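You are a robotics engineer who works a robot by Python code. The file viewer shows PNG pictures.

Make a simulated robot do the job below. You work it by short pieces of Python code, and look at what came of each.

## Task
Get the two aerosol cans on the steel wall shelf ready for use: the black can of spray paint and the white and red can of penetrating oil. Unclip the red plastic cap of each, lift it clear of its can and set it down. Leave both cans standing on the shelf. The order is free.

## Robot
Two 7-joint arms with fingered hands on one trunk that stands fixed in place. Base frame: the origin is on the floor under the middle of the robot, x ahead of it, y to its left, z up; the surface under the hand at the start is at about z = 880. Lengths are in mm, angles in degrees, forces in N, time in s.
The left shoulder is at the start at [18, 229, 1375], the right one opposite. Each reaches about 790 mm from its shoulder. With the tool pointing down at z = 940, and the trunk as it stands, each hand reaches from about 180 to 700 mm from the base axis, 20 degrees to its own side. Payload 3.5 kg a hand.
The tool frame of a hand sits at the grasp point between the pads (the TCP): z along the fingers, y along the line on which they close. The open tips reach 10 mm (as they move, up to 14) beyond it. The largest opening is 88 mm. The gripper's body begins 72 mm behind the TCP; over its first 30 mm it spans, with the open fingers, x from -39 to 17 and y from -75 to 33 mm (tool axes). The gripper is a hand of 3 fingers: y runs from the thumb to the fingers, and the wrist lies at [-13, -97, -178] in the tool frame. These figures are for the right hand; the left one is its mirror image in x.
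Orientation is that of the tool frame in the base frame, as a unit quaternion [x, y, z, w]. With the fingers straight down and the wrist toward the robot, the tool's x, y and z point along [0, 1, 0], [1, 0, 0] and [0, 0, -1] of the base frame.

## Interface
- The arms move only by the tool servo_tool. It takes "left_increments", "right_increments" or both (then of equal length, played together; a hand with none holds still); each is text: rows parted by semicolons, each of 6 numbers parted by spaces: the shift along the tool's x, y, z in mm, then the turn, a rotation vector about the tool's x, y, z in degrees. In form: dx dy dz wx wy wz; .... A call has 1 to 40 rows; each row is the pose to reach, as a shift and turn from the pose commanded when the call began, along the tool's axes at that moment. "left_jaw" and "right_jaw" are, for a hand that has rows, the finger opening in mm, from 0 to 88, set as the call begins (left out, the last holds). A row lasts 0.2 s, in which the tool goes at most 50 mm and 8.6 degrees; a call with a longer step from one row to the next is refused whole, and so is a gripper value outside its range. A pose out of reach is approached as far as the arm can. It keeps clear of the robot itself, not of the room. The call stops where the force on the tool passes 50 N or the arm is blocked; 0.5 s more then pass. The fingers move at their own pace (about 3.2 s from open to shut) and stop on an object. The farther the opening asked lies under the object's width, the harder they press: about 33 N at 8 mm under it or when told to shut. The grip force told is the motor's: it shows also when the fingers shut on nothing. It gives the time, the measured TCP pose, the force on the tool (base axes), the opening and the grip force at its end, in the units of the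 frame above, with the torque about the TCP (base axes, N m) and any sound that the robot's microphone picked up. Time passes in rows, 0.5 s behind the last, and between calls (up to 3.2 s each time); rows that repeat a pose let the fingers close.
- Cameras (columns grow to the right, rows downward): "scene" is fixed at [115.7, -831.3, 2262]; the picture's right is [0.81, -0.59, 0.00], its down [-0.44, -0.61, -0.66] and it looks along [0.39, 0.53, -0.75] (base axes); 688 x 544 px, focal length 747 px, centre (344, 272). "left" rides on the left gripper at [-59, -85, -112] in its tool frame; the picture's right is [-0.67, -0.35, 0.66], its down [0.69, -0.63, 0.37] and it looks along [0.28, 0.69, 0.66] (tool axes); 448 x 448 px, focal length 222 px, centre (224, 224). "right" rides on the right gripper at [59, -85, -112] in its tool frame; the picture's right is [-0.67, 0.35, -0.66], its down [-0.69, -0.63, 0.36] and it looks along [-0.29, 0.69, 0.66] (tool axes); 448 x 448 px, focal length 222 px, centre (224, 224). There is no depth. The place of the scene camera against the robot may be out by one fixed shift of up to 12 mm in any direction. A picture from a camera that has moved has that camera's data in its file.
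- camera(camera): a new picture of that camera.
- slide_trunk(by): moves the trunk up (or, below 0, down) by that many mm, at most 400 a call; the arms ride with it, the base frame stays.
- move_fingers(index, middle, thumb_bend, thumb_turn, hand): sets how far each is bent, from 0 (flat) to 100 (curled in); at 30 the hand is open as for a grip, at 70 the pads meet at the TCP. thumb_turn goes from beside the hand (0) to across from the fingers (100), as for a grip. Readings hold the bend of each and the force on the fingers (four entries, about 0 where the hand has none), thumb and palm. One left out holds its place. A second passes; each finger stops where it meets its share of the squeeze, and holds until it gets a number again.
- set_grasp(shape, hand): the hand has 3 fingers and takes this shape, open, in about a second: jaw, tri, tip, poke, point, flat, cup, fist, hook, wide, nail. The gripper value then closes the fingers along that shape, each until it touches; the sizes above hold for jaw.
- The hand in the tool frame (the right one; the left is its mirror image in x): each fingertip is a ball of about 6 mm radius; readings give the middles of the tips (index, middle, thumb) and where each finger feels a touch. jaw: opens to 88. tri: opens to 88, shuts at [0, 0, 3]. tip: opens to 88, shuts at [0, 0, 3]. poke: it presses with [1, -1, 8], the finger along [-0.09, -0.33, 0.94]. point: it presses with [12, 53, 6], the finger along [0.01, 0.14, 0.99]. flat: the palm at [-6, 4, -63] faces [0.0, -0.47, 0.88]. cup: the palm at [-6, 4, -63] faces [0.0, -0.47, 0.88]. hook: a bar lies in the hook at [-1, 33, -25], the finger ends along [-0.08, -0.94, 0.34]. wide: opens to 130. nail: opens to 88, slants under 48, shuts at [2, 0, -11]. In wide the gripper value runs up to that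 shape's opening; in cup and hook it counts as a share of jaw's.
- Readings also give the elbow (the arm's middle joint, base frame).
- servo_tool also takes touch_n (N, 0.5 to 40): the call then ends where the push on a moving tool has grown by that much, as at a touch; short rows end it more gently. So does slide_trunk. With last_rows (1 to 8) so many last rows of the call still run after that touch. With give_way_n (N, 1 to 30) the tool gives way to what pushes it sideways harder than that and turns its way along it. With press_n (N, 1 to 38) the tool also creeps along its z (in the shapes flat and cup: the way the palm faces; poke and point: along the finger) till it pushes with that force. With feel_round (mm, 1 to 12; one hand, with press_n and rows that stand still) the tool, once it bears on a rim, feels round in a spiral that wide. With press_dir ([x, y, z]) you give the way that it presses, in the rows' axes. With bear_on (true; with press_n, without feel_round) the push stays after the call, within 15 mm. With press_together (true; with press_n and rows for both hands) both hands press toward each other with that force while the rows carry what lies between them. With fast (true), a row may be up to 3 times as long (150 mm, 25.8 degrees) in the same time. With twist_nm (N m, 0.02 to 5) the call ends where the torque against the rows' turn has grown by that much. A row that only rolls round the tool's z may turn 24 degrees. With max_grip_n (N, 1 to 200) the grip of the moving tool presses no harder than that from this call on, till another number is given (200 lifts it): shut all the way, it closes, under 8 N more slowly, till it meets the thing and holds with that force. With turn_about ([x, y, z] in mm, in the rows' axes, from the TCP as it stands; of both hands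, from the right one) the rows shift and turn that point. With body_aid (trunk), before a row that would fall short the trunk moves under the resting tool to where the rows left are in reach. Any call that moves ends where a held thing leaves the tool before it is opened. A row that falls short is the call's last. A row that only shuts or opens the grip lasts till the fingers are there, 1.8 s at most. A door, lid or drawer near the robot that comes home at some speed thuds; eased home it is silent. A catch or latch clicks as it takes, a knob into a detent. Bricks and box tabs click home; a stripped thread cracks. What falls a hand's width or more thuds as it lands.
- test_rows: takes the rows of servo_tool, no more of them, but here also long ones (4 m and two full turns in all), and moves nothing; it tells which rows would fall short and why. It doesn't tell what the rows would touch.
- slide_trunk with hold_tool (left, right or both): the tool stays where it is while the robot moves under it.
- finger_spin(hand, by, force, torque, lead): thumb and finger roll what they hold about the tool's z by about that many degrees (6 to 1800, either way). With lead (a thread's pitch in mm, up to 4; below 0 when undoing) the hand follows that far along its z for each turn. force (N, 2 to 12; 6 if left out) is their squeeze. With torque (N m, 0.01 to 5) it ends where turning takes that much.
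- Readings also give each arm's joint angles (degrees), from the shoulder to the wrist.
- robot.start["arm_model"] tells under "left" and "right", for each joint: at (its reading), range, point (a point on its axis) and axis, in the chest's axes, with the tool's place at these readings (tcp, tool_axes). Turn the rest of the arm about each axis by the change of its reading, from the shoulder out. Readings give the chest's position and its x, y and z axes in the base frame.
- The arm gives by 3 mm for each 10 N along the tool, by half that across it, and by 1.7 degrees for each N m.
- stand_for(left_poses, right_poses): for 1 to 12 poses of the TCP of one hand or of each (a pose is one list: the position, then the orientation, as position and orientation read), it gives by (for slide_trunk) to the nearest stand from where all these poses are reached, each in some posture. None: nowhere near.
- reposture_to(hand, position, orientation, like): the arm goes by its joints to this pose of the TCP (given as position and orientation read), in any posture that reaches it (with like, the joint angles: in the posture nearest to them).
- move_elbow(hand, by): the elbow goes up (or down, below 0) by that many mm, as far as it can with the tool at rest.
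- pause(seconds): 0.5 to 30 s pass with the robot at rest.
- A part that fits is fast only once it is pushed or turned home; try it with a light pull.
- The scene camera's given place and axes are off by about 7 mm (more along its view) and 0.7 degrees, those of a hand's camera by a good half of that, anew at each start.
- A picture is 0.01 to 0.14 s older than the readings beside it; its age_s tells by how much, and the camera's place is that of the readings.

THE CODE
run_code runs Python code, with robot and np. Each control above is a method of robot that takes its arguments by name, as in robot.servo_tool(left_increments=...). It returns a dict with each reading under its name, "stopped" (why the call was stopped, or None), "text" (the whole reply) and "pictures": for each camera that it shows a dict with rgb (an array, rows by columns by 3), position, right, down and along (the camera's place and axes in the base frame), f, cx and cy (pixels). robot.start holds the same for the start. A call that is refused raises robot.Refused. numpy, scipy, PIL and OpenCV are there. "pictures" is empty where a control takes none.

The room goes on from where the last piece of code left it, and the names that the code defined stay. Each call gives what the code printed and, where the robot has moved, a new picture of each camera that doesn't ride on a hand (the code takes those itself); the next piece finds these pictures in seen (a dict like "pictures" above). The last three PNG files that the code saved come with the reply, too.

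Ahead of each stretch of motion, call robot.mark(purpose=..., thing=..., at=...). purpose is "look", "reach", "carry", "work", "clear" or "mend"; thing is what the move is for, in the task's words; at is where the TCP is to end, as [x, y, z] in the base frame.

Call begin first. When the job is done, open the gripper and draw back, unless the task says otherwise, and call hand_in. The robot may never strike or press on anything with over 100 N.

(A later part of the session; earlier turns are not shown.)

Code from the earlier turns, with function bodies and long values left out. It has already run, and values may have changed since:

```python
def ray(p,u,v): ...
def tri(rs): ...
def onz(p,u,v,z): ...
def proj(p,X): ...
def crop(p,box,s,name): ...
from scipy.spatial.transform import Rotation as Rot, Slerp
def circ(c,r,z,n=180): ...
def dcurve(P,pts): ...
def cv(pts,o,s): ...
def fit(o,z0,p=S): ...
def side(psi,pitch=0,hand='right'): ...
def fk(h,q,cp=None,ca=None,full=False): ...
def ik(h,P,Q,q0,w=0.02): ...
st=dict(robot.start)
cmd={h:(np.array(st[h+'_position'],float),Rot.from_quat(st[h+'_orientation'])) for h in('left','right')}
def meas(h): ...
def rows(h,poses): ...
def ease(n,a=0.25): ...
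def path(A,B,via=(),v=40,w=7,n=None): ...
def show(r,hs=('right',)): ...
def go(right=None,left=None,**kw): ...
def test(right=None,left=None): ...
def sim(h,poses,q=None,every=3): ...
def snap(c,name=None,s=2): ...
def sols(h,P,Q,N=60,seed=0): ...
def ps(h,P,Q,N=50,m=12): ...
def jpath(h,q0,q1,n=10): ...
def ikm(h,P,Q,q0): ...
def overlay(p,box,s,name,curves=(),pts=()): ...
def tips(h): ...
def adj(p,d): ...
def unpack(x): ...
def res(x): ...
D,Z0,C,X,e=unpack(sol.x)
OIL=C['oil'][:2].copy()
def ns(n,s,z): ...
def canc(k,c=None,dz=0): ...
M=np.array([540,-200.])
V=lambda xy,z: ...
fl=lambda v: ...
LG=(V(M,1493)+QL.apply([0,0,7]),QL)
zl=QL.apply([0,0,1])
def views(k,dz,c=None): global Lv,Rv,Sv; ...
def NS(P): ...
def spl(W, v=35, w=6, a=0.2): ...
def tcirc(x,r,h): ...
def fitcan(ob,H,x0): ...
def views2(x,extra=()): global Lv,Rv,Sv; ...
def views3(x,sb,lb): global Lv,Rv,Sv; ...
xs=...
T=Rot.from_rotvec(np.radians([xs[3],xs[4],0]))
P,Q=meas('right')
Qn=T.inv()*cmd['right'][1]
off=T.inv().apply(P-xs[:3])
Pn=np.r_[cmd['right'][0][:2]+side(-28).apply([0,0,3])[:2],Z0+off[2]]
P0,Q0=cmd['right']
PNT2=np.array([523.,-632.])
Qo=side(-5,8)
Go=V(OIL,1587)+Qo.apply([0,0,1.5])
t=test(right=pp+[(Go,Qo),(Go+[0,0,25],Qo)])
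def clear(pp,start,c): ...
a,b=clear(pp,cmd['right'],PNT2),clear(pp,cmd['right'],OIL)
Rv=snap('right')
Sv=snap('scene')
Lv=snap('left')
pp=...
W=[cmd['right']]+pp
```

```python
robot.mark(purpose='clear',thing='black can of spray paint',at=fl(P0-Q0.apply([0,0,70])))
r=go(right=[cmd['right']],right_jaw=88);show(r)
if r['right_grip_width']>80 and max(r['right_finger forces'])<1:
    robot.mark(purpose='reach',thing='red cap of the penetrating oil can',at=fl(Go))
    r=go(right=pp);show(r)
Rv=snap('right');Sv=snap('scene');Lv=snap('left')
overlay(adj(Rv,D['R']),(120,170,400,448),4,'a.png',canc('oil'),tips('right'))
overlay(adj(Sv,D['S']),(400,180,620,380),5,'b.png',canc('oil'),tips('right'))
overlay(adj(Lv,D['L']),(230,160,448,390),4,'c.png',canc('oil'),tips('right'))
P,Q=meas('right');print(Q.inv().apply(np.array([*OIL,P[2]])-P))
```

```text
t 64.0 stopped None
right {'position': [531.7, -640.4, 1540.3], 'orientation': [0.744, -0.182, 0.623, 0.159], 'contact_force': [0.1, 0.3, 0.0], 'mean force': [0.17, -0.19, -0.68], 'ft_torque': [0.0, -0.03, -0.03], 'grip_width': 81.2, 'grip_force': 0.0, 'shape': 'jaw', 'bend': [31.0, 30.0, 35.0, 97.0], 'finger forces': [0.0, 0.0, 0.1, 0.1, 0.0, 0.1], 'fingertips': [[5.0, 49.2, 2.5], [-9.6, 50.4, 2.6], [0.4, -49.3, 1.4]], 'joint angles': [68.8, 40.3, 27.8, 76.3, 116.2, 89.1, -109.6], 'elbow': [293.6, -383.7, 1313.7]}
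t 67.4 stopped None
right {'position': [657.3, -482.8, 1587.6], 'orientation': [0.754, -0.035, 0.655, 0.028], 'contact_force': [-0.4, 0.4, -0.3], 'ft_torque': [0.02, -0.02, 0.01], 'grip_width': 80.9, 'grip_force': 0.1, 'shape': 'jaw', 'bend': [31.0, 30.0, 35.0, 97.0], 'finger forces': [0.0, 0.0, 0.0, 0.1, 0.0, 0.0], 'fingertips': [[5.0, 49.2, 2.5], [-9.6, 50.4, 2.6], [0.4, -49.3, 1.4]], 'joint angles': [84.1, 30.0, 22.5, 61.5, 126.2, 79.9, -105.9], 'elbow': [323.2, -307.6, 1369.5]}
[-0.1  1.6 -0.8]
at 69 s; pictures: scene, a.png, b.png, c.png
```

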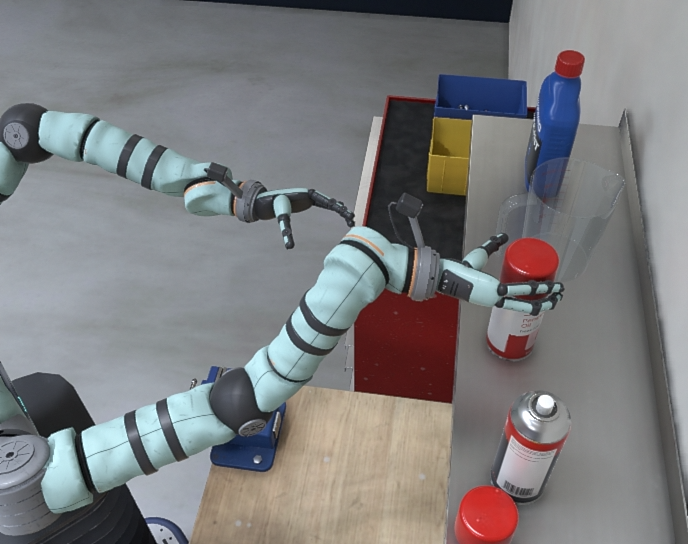

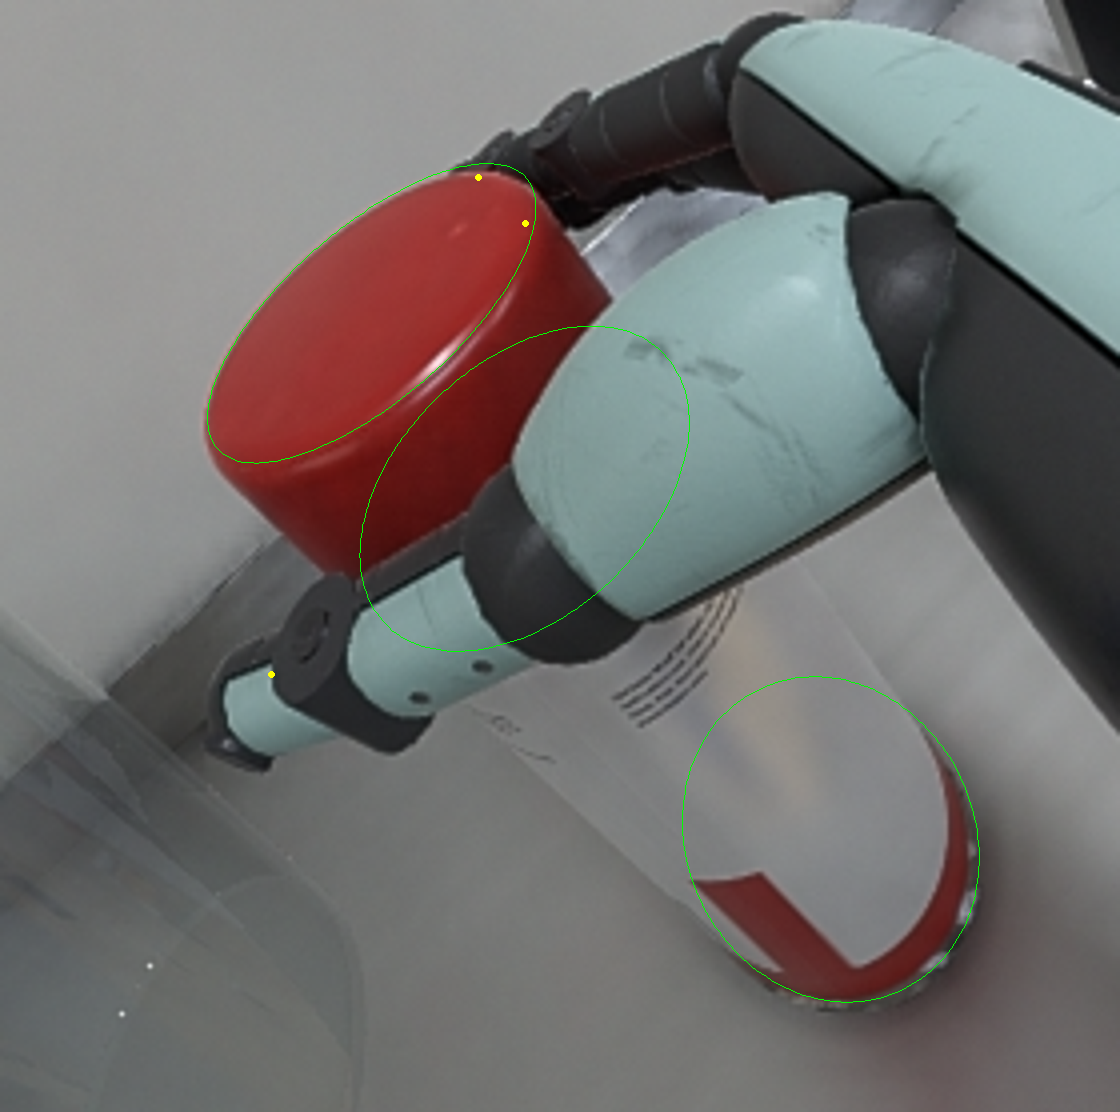

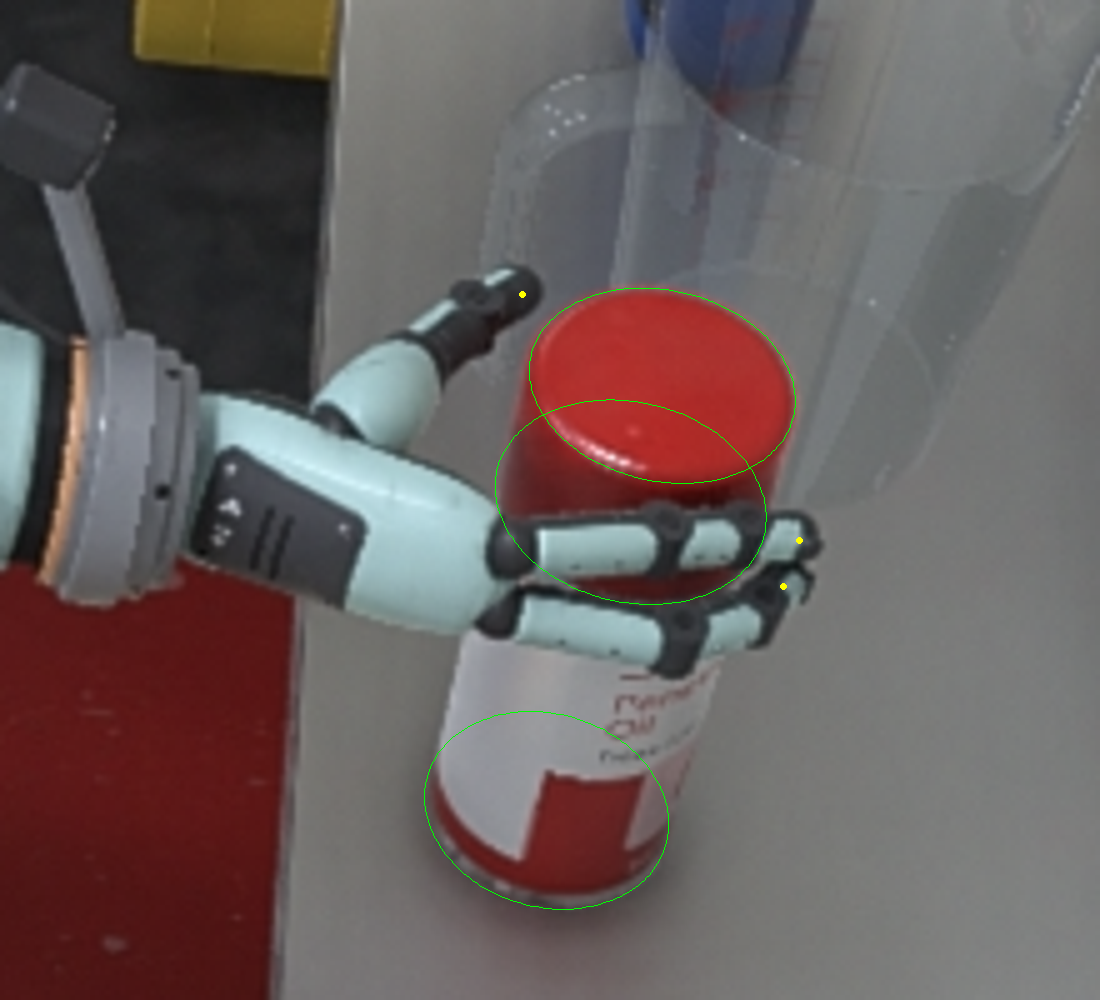

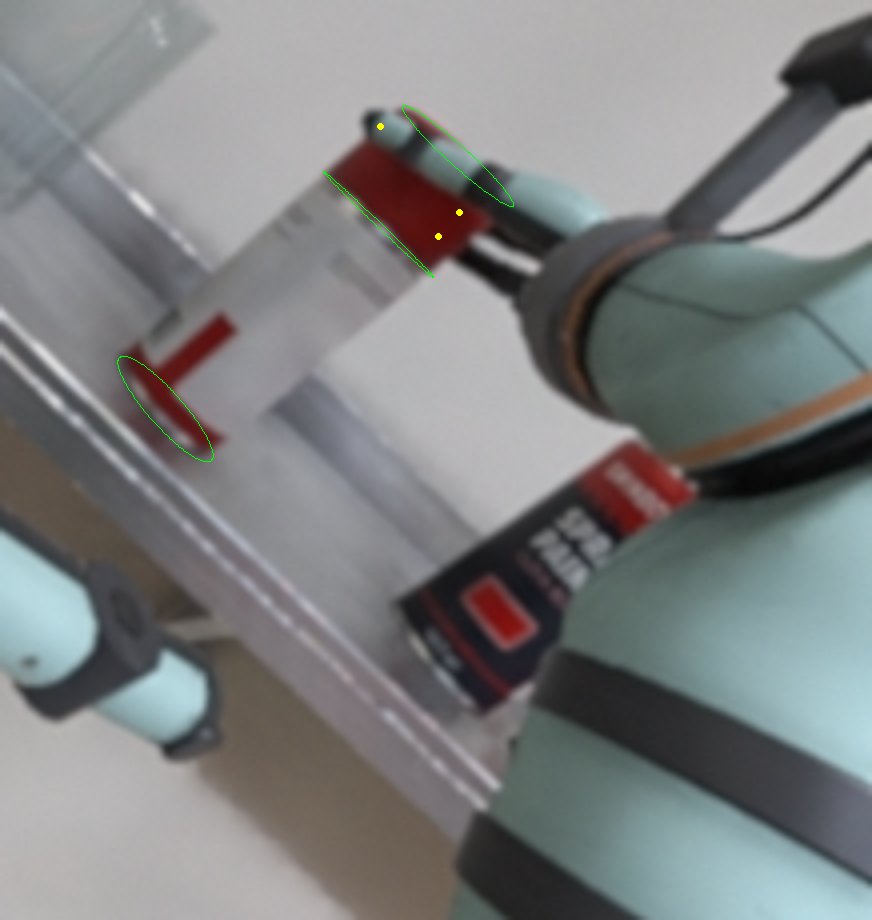

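```python
r=go(right=[cmd['right']]*2,right_jaw=0);show(r)
RM=V(M,1619)
if not r['stopped'] and r['right_finger forces'][4]>20:
    robot.mark(purpose='carry',thing='white and red can of penetrating oil',at=fl(RM))
    r=go(right=[(Go+[0,0,z],Qo) for z in(2,6,10,13)]);show(r)
Rv=snap('right');Sv=snap('scene');Lv=snap('left')
overlay(adj(Rv,D['R']),(120,170,400,448),4,'a.png',canc('oil',dz=12),tips('right'))
overlay(adj(Sv,D['S']),(400,180,620,380),5,'b.png',canc('oil',dz=12),tips('right'))
overlay(adj(Lv,D['L']),(230,160,448,390),4,'c.png',canc('oil',dz=12),tips('right'))
print(meas('left')[0],st['left_fingertips'])
```

```text
t 72.5 stopped None
right {'position': [657.5, -483.0, 1588.0], 'orientation': [0.753, -0.034, 0.656, 0.029], 'contact_force': [-0.7, -0.4, 0.6], 'mean force': [-0.2, -0.15, 0.29], 'ft_torque': [-0.01, -0.04, -0.02], 'grip_width': 53.3, 'grip_force': 32.7, 'shape': 'jaw', 'bend': [36.0, 43.0, 51.0, 99.0], 'finger forces': [25.9, 8.7, 0.1, 0.0, 32.9, 0.1], 'fingertips': [[4.8, 39.2, 4.8], [-9.1, 35.9, 2.9], [0.3, -34.9, 3.1]], 'touch': [[5.9, 32.2, -7.0], [-9.2, 32.6, 3.4], [0.0, -32.4, 2.9]], 'joint angles': [84.2, 30.0, 22.5, 61.3, 126.2, 79.6, -105.7], 'elbow': [324.3, -311.8, 1371.3]}
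t 73.9 stopped None
right {'position': [658.7, -484.1, 1601.3], 'orientation': [0.754, -0.035, 0.656, 0.029], 'contact_force': [0.3, 0.3, -2.6], 'ft_torque': [-0.01, -0.01, 0.01], 'grip_width': 53.1, 'grip_force': 32.7, 'shape': 'jaw', 'bend': [37.0, 43.0, 51.0, 100.0], 'finger forces': [23.8, 9.2, 0.0, 0.0, 32.9, 0.0], 'fingertips': [[4.8, 39.2, 4.8], [-9.1, 35.9, 2.9], [-2.1, -35.6, 2.7]], 'touch': [[5.9, 31.7, -6.7], [-8.6, 32.8, 3.1], [-2.6, -31.7, 3.2]], 'joint angles': [86.7, 30.8, 22.3, 58.5, 126.0, 79.3, -105.7], 'elbow': [320.2, -310.1, 1386.8]}
[ 540.2 -208.1 1492.5] [[-5.5, 49.8, 1.9], [9.7, 50.1, 3.5], [0.5, -50.2, 0.8]]
at 75 s; pictures: scene, a.png, b.png, c.png
```

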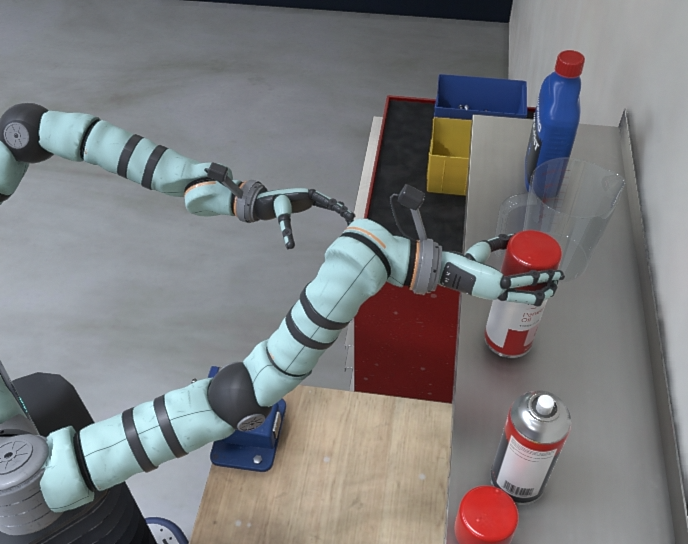

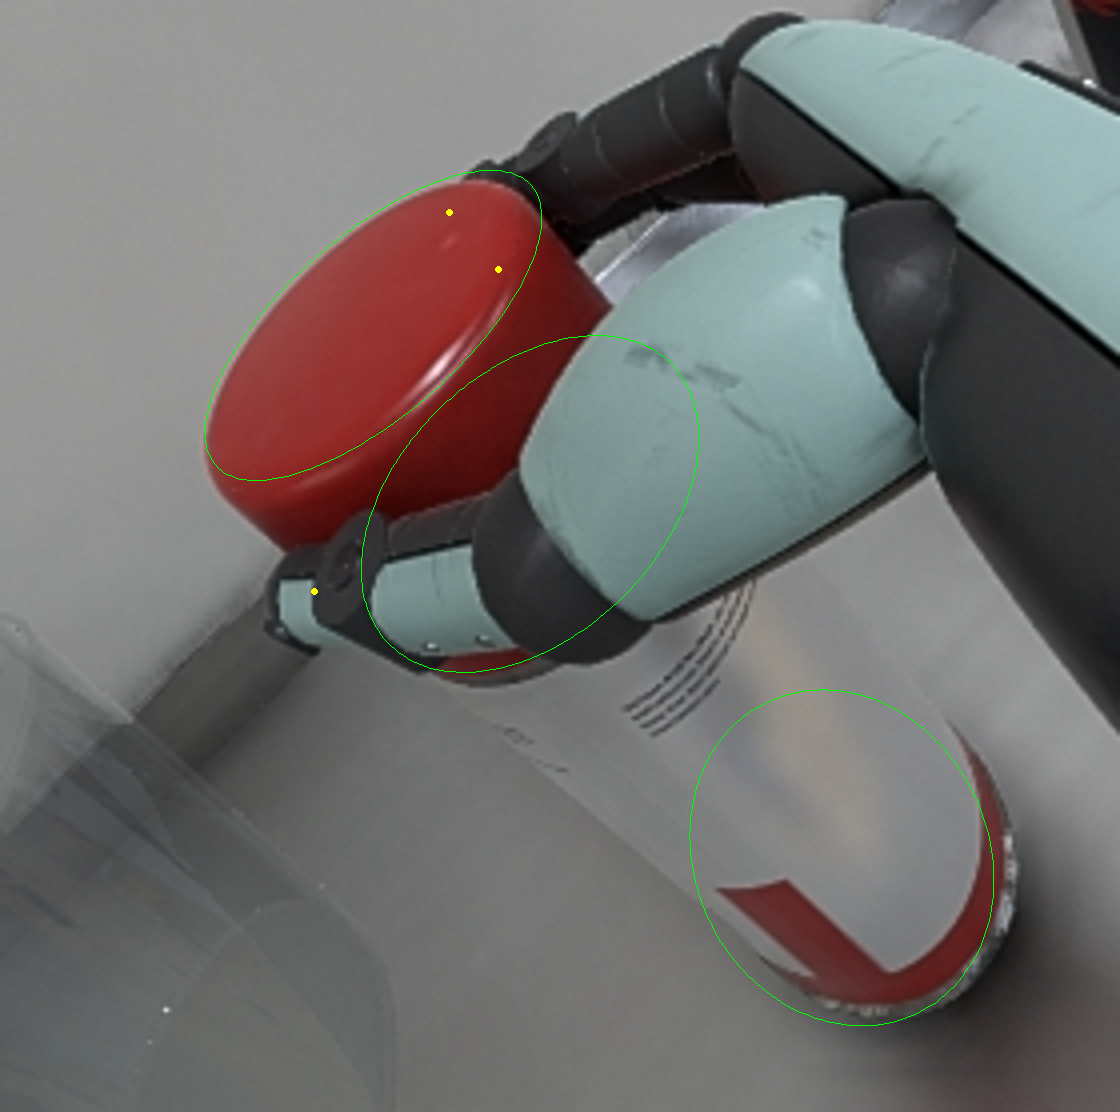

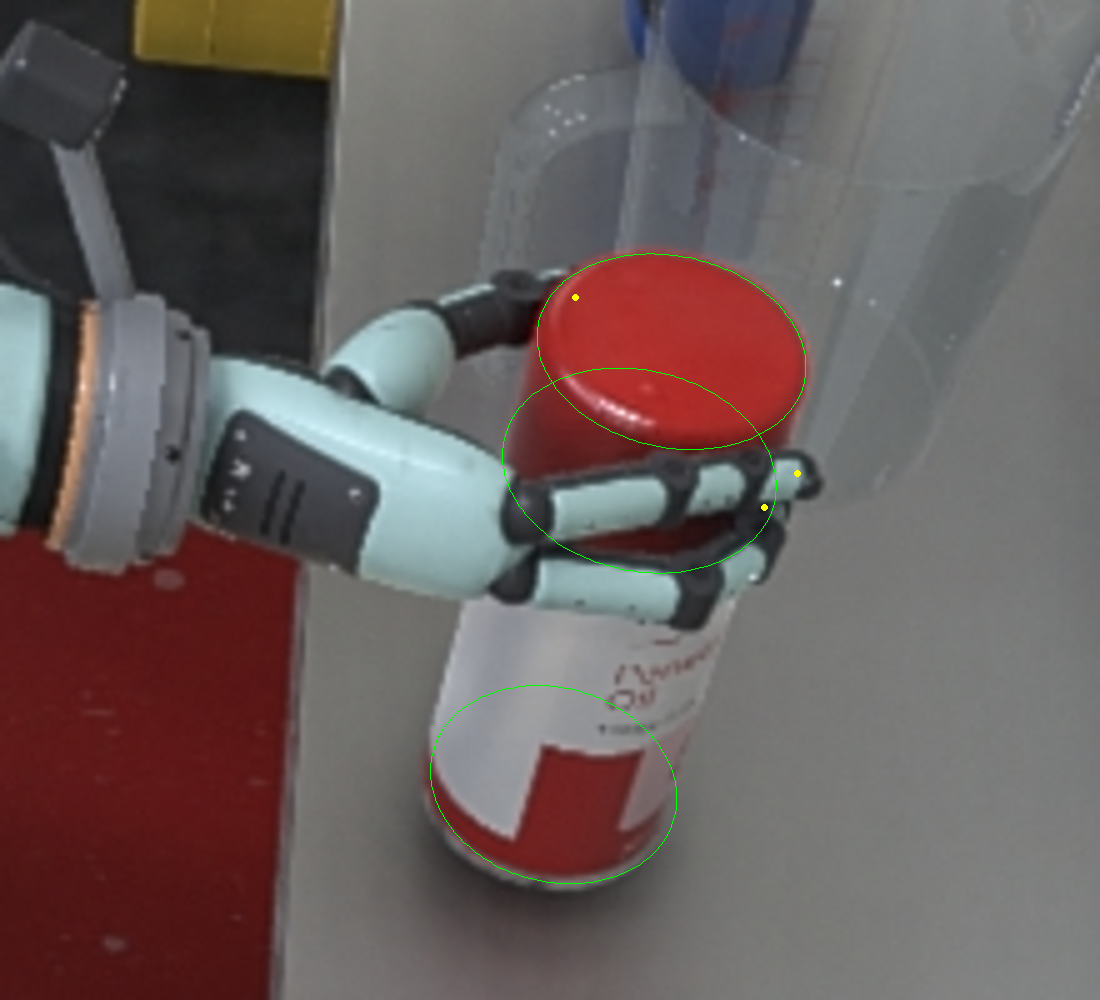

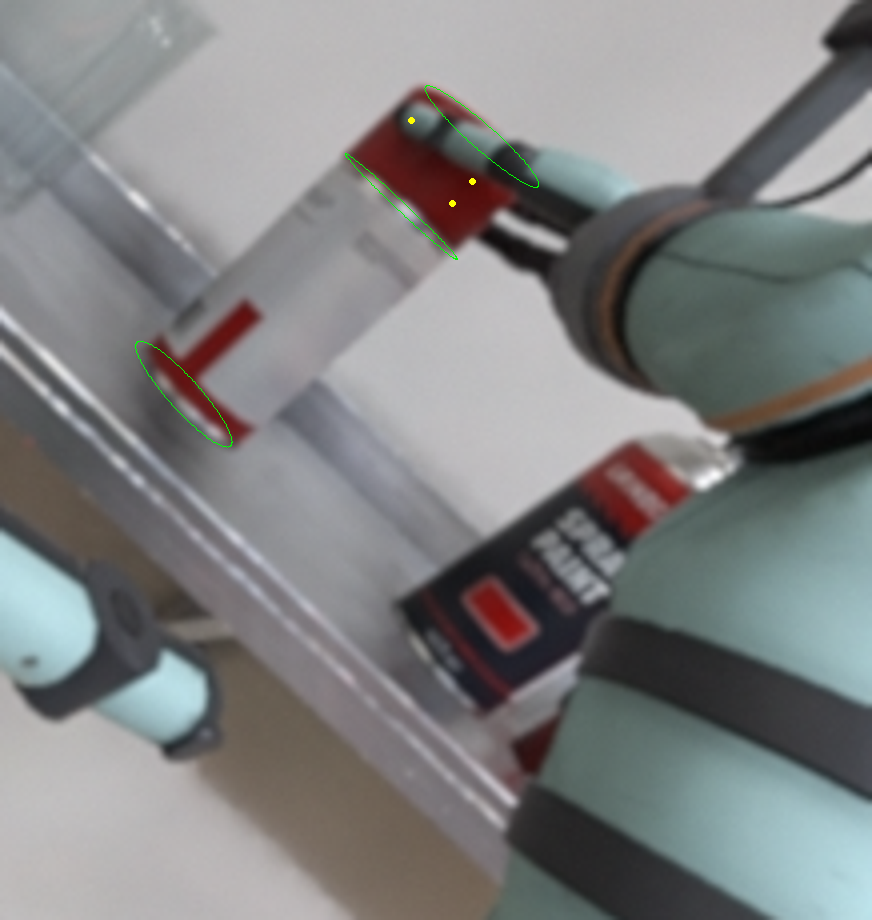

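```python
QRm=side(30,5.5)
pp=spl([cmd['right'],(V((600,-440),1616),side(3,7)),(RM+zl*140+[4,0,0],side(22,6)),(RM+zl*58,QRm)],v=26,w=4)
t=test(right=pp);print(len(pp),t)
if t.startswith('every'):
    r=go(right=pp);show(r,('right','left'))
P,Q=meas('right')
xo=np.r_[P[:2]-side(30).apply([0,0,2])[:2],P[2]-159,0,0,131]
views2(xo)
```

```text
13 every row is in reach
right fingertips at the last pose, as now bent (base frame): [[560.0, -289.0, 1623.0], [556.0, -288.0, 1609.0], [521.0, -226.0, 1620.0]]
t 80.3 stopped None
right {'position': [535.1, -259.2, 1619.7], 'orientation': [0.715, 0.192, 0.65, -0.174], 'contact_force': [0.1, -0.1, -3.2], 'ft_torque': [0.02, -0.01, -0.02], 'grip_width': 52.8, 'grip_force': 32.9, 'shape': 'jaw', 'bend': [37.0, 43.0, 52.0, 99.0], 'finger forces': [23.6, 8.2, 0.1, 0.0, 31.6, 0.1], 'fingertips': [[3.7, 38.3, 5.3], [-10.2, 35.6, 4.3], [0.3, -34.9, 3.0]], 'touch': [[6.0, 31.8, -7.5], [-10.6, 32.2, 2.4], [-0.2, -31.9, 3.4]], 'joint angles': [80.5, 21.5, 16.2, 104.8, 135.4, 125.9, -135.8], 'elbow': [334.0, -271.1, 1340.7]}
left {'position': [539.8, -208.1, 1492.5], 'orientation': [-0.521, -0.478, 0.523, -0.476], 'contact_force': [-0.8, 0.9, 1.2], 'ft_torque': [-0.02, 0.0, -0.01], 'grip_width': 81.4, 'grip_force': 0.1, 'shape': 'jaw', 'bend': [31.0, 30.0, 33.0, 97.0], 'finger forces': [0.1, 0.0, 0.0, 0.0, 0.1, 0.0], 'fingertips': [[-5.5, 49.8, 1.9], [9.7, 50.1, 3.5], [0.5, -50.2, 0.8]], 'joint angles': [130.0, 24.7, -116.7, 72.7, -49.6, -21.8, -66.4], 'elbow': [268.5, 190.8, 1546.6]}
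at 81 s; pictures: scene, a.png, b.png, c.png
```

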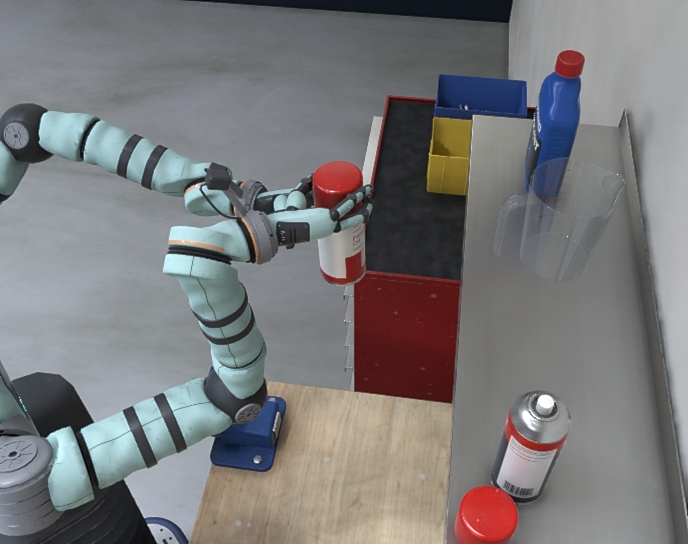

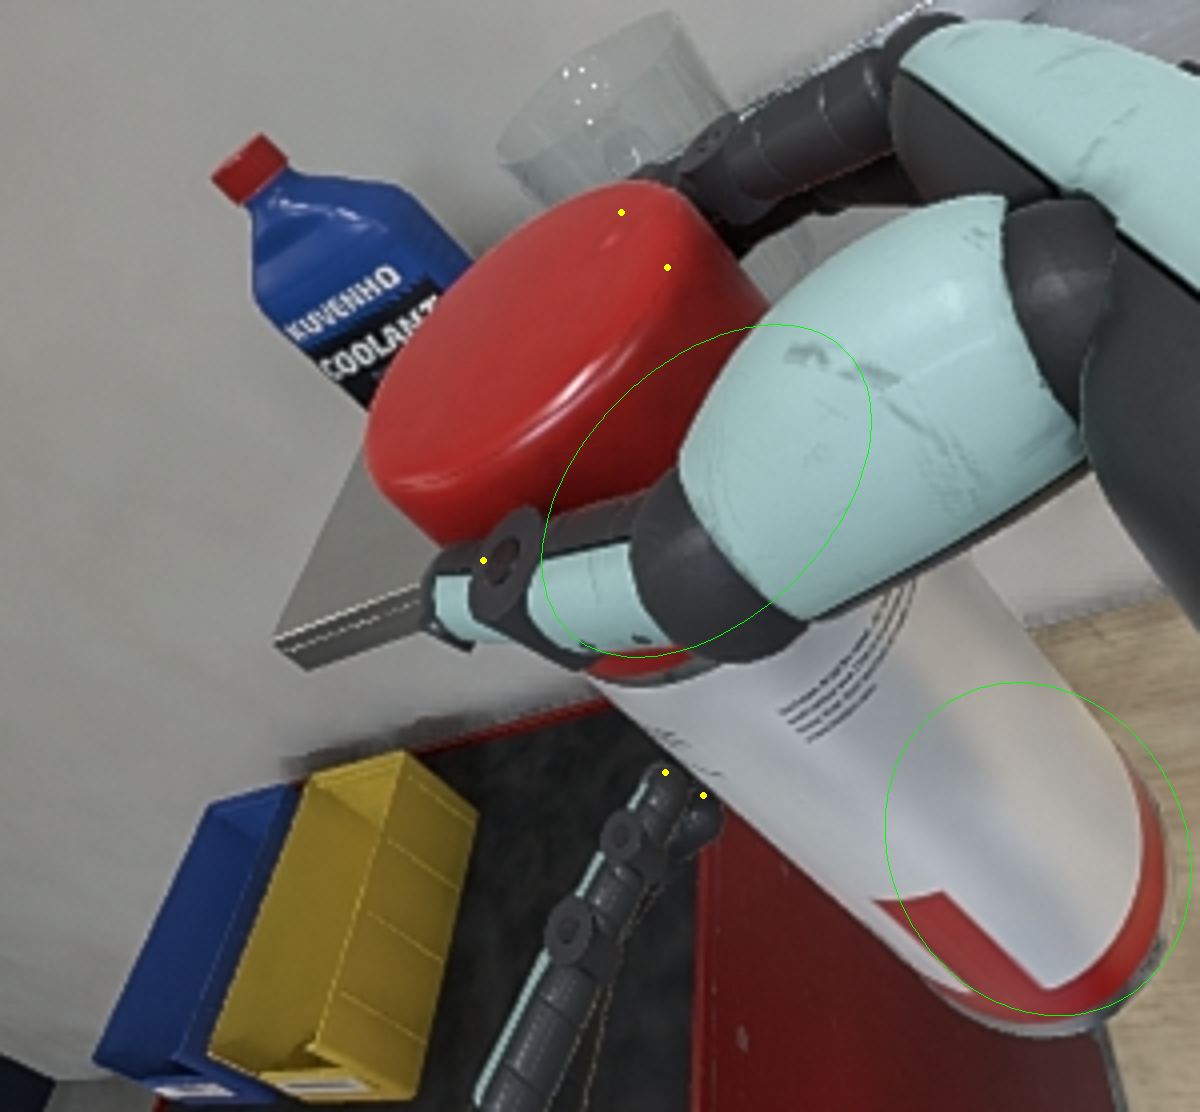

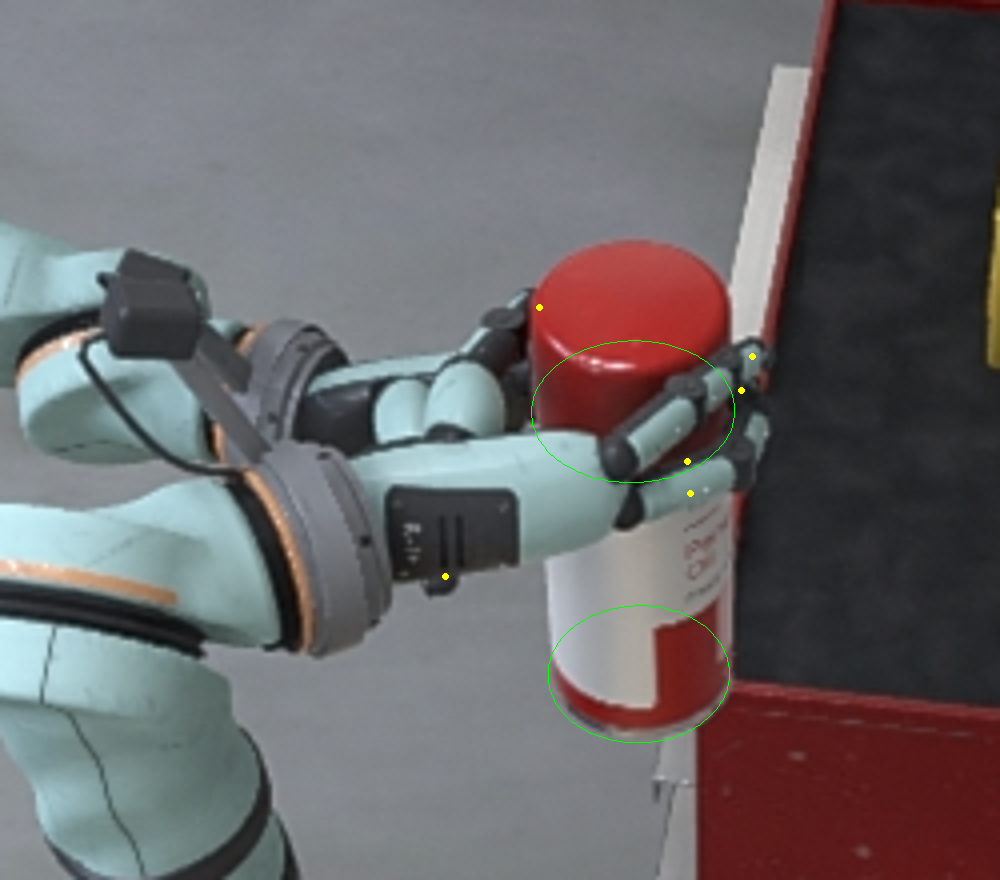

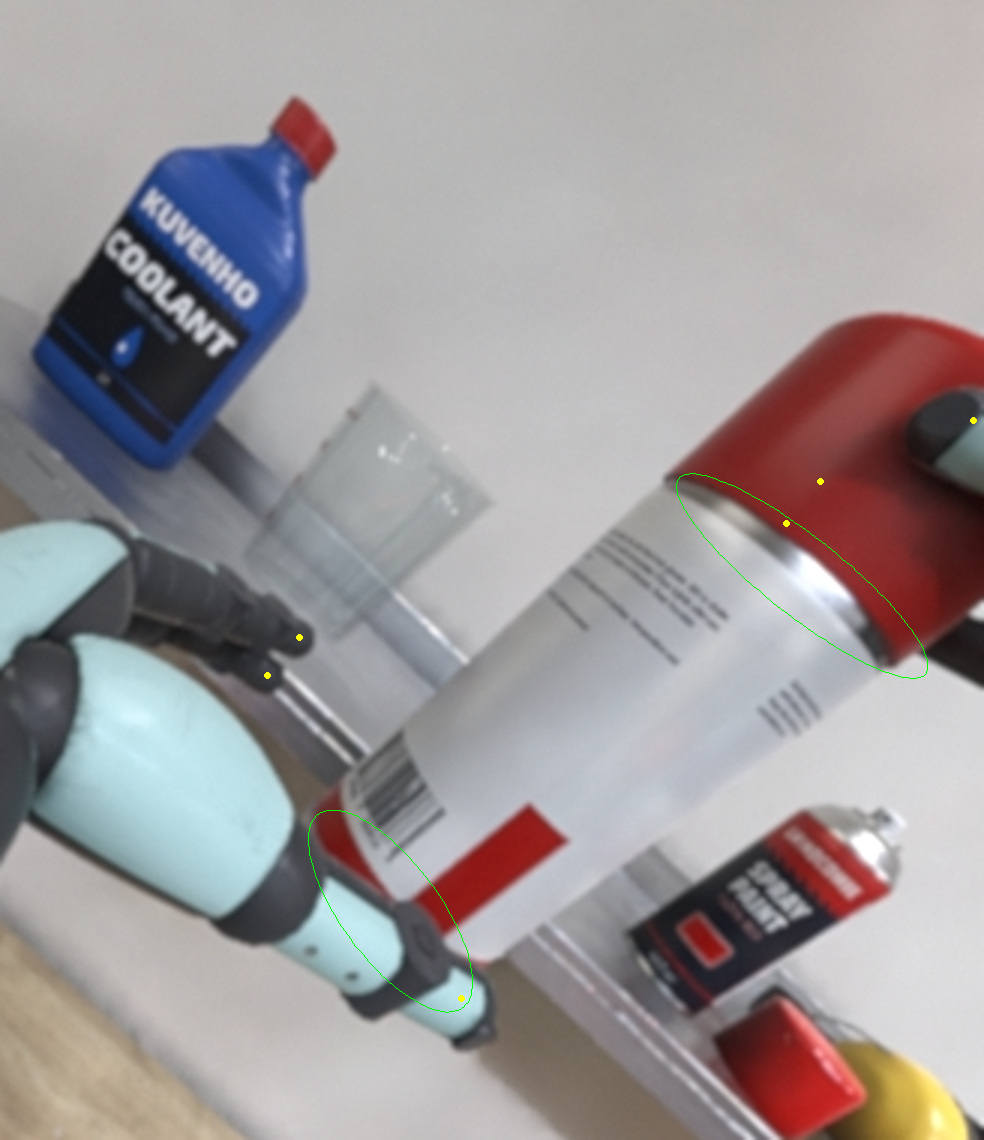

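```python
RM=V((540,-202),1619)
r=go(right=path(cmd['right'],(RM,QRm),v=16));show(r,('right','left'))
if not r['stopped'] and max(r['left_finger forces'])<2:
    robot.mark(purpose='reach',thing='white and red can of penetrating oil',at=fl(LG[0]))
    r=go(left=[cmd['left']]*2,left_jaw=0);show(r,('right','left'))
    f=r['left_finger forces']
    if not r['stopped'] and f[4]>25 and f[0]>5 and f[1]>5:
        robot.mark(purpose='work',thing='red cap of the penetrating oil can',at=fl(RM+[0,0,60]))
        r=go(right=[(RM+[0,0,z],QRm) for z in(1.5,3.5,6,8.5,11,13.5,16,18.5,21)]);show(r,('right','left'))
xo=np.r_[540,-200,1460,0,0,131]
views2(xo)
```

```text
t 85.4 stopped None
right {'position': [540.6, -200.8, 1619.9], 'orientation': [0.715, 0.192, 0.65, -0.174], 'contact_force': [-0.6, 0.0, -3.5], 'ft_torque': [0.0, -0.01, 0.02], 'grip_width': 53.0, 'grip_force': 32.7, 'shape': 'jaw', 'bend': [36.0, 42.0, 52.0, 100.0], 'finger forces': [23.1, 8.4, 0.0, 0.1, 31.6, 0.0], 'fingertips': [[4.1, 40.4, 5.4], [-10.2, 35.6, 4.3], [-1.2, -34.7, 3.3]], 'touch': [[4.6, 31.2, -6.9], [-10.3, 33.0, 4.6], [-0.8, -31.7, 2.5]], 'joint angles': [82.2, 17.0, 10.0, 104.0, 130.1, 126.0, -131.0], 'elbow': [333.7, -244.6, 1341.3]}
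left {'position': [539.2, -206.0, 1491.8], 'orientation': [-0.521, -0.478, 0.523, -0.476], 'contact_force': [-0.1, -1.1, -0.7], 'ft_torque': [-0.03, -0.01, 0.0], 'grip_width': 81.4, 'grip_force': 0.1, 'shape': 'jaw', 'bend': [31.0, 30.0, 33.0, 97.0], 'finger forces': [0.1, 0.0, 0.1, 0.0, 0.0, 0.0], 'fingertips': [[-5.5, 49.8, 1.9], [9.7, 50.1, 3.5], [0.5, -50.2, 0.8]], 'joint angles': [130.0, 24.7, -116.7, 72.7, -49.6, -21.8, -66.4], 'elbow': [268.5, 190.8, 1546.6]}
t 87.5 stopped None
right {'position': [540.5, -200.8, 1619.9], 'orientation': [0.714, 0.191, 0.649, -0.176], 'contact_force': [-0.3, 0.1, -4.7], 'mean force': [-0.22, 0.15, -3.2], 'ft_torque': [0.06, 0.02, 0.09], 'grip_width': 53.0, 'grip_force': 32.7, 'shape': 'jaw', 'bend': [37.0, 42.0, 52.0, 100.0], 'finger forces': [21.7, 8.6, 0.0, 0.0, 30.9, 0.1], 'fingertips': [[3.8, 38.8, 4.8], [-10.2, 35.6, 4.3], [-1.2, -34.7, 3.3]], 'touch': [[5.2, 32.1, -6.8], [-10.4, 33.4, 3.8], [-0.7, -32.3, 2.9]], 'joint angles': [82.2, 17.0, 10.0, 104.0, 130.2, 126.0, -131.0], 'elbow': [333.7, -244.6, 1341.3]}
left {'position': [539.0, -206.2, 1491.6], 'orientation': [-0.521, -0.478, 0.524, -0.475], 'contact_force': [-0.7, -0.9, 0.5], 'mean force': [0.21, -0.37, 0.28], 'ft_torque': [0.0, 0.01, -0.09], 'grip_width': 49.8, 'grip_force': 32.9, 'shape': 'jaw', 'bend': [43.0, 42.0, 50.0, 99.0], 'finger forces': [23.0, 10.9, 0.0, 0.0, 34.1, 0.0], 'fingertips': [[-5.3, 36.4, 3.4], [9.2, 35.9, 3.0], [0.5, -34.1, 2.9]], 'touch': [[-5.3, 34.2, 0.8], [8.4, 32.7, 2.9], [0.4, -30.8, 1.1]], 'joint angles': [129.8, 24.8, -116.5, 72.6, -50.0, -21.7, -66.2], 'elbow': [269.2, 192.1, 1548.9]}
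t 89.8 stopped None
right {'position': [540.6, -202.2, 1639.7], 'orientation': [0.714, 0.191, 0.65, -0.175], 'contact_force': [-0.4, 0.5, -0.4], 'ft_torque': [0.01, 0.03, 0.01], 'grip_width': 52.8, 'grip_force': 33.1, 'shape': 'jaw', 'bend': [37.0, 42.0, 53.0, 99.0], 'finger forces': [21.1, 9.1, 0.0, 0.0, 30.3, 0.0], 'fingertips': [[4.5, 39.8, 5.1], [-10.2, 35.6, 4.3], [0.3, -35.3, 2.7]], 'touch': [[5.3, 33.1, -8.1], [-10.0, 32.7, 3.3], [0.2, -31.7, 2.8]], 'joint angles': [85.8, 18.0, 10.2, 100.4, 130.3, 126.2, -131.3], 'elbow': [336.4, -239.2, 1361.9]}
left {'position': [539.2, -206.2, 1491.3], 'orientation': [-0.521, -0.478, 0.523, -0.476], 'contact_force': [-0.2, -0.9, 0.2], 'ft_torque': [0.01, 0.02, 0.01], 'grip_width': 49.1, 'grip_force': 33.1, 'shape': 'jaw', 'bend': [43.0, 42.0, 50.0, 100.0], 'finger forces': [23.2, 10.8, 0.1, 0.0, 34.5, 0.0], 'fingertips': [[-4.1, 36.2, 3.4], [9.9, 36.0, 3.3], [0.5, -34.1, 2.9]], 'touch': [[-3.7, 33.9, 1.4], [9.6, 33.5, 3.7], [-0.1, -31.4, 0.9]], 'joint angles': [129.9, 24.7, -116.7, 72.7, -49.5, -21.9, -66.5], 'elbow': [268.0, 190.4, 1546.8]}
heard pop
at 90 s; pictures: scene, a.png, b.png, c.png
```

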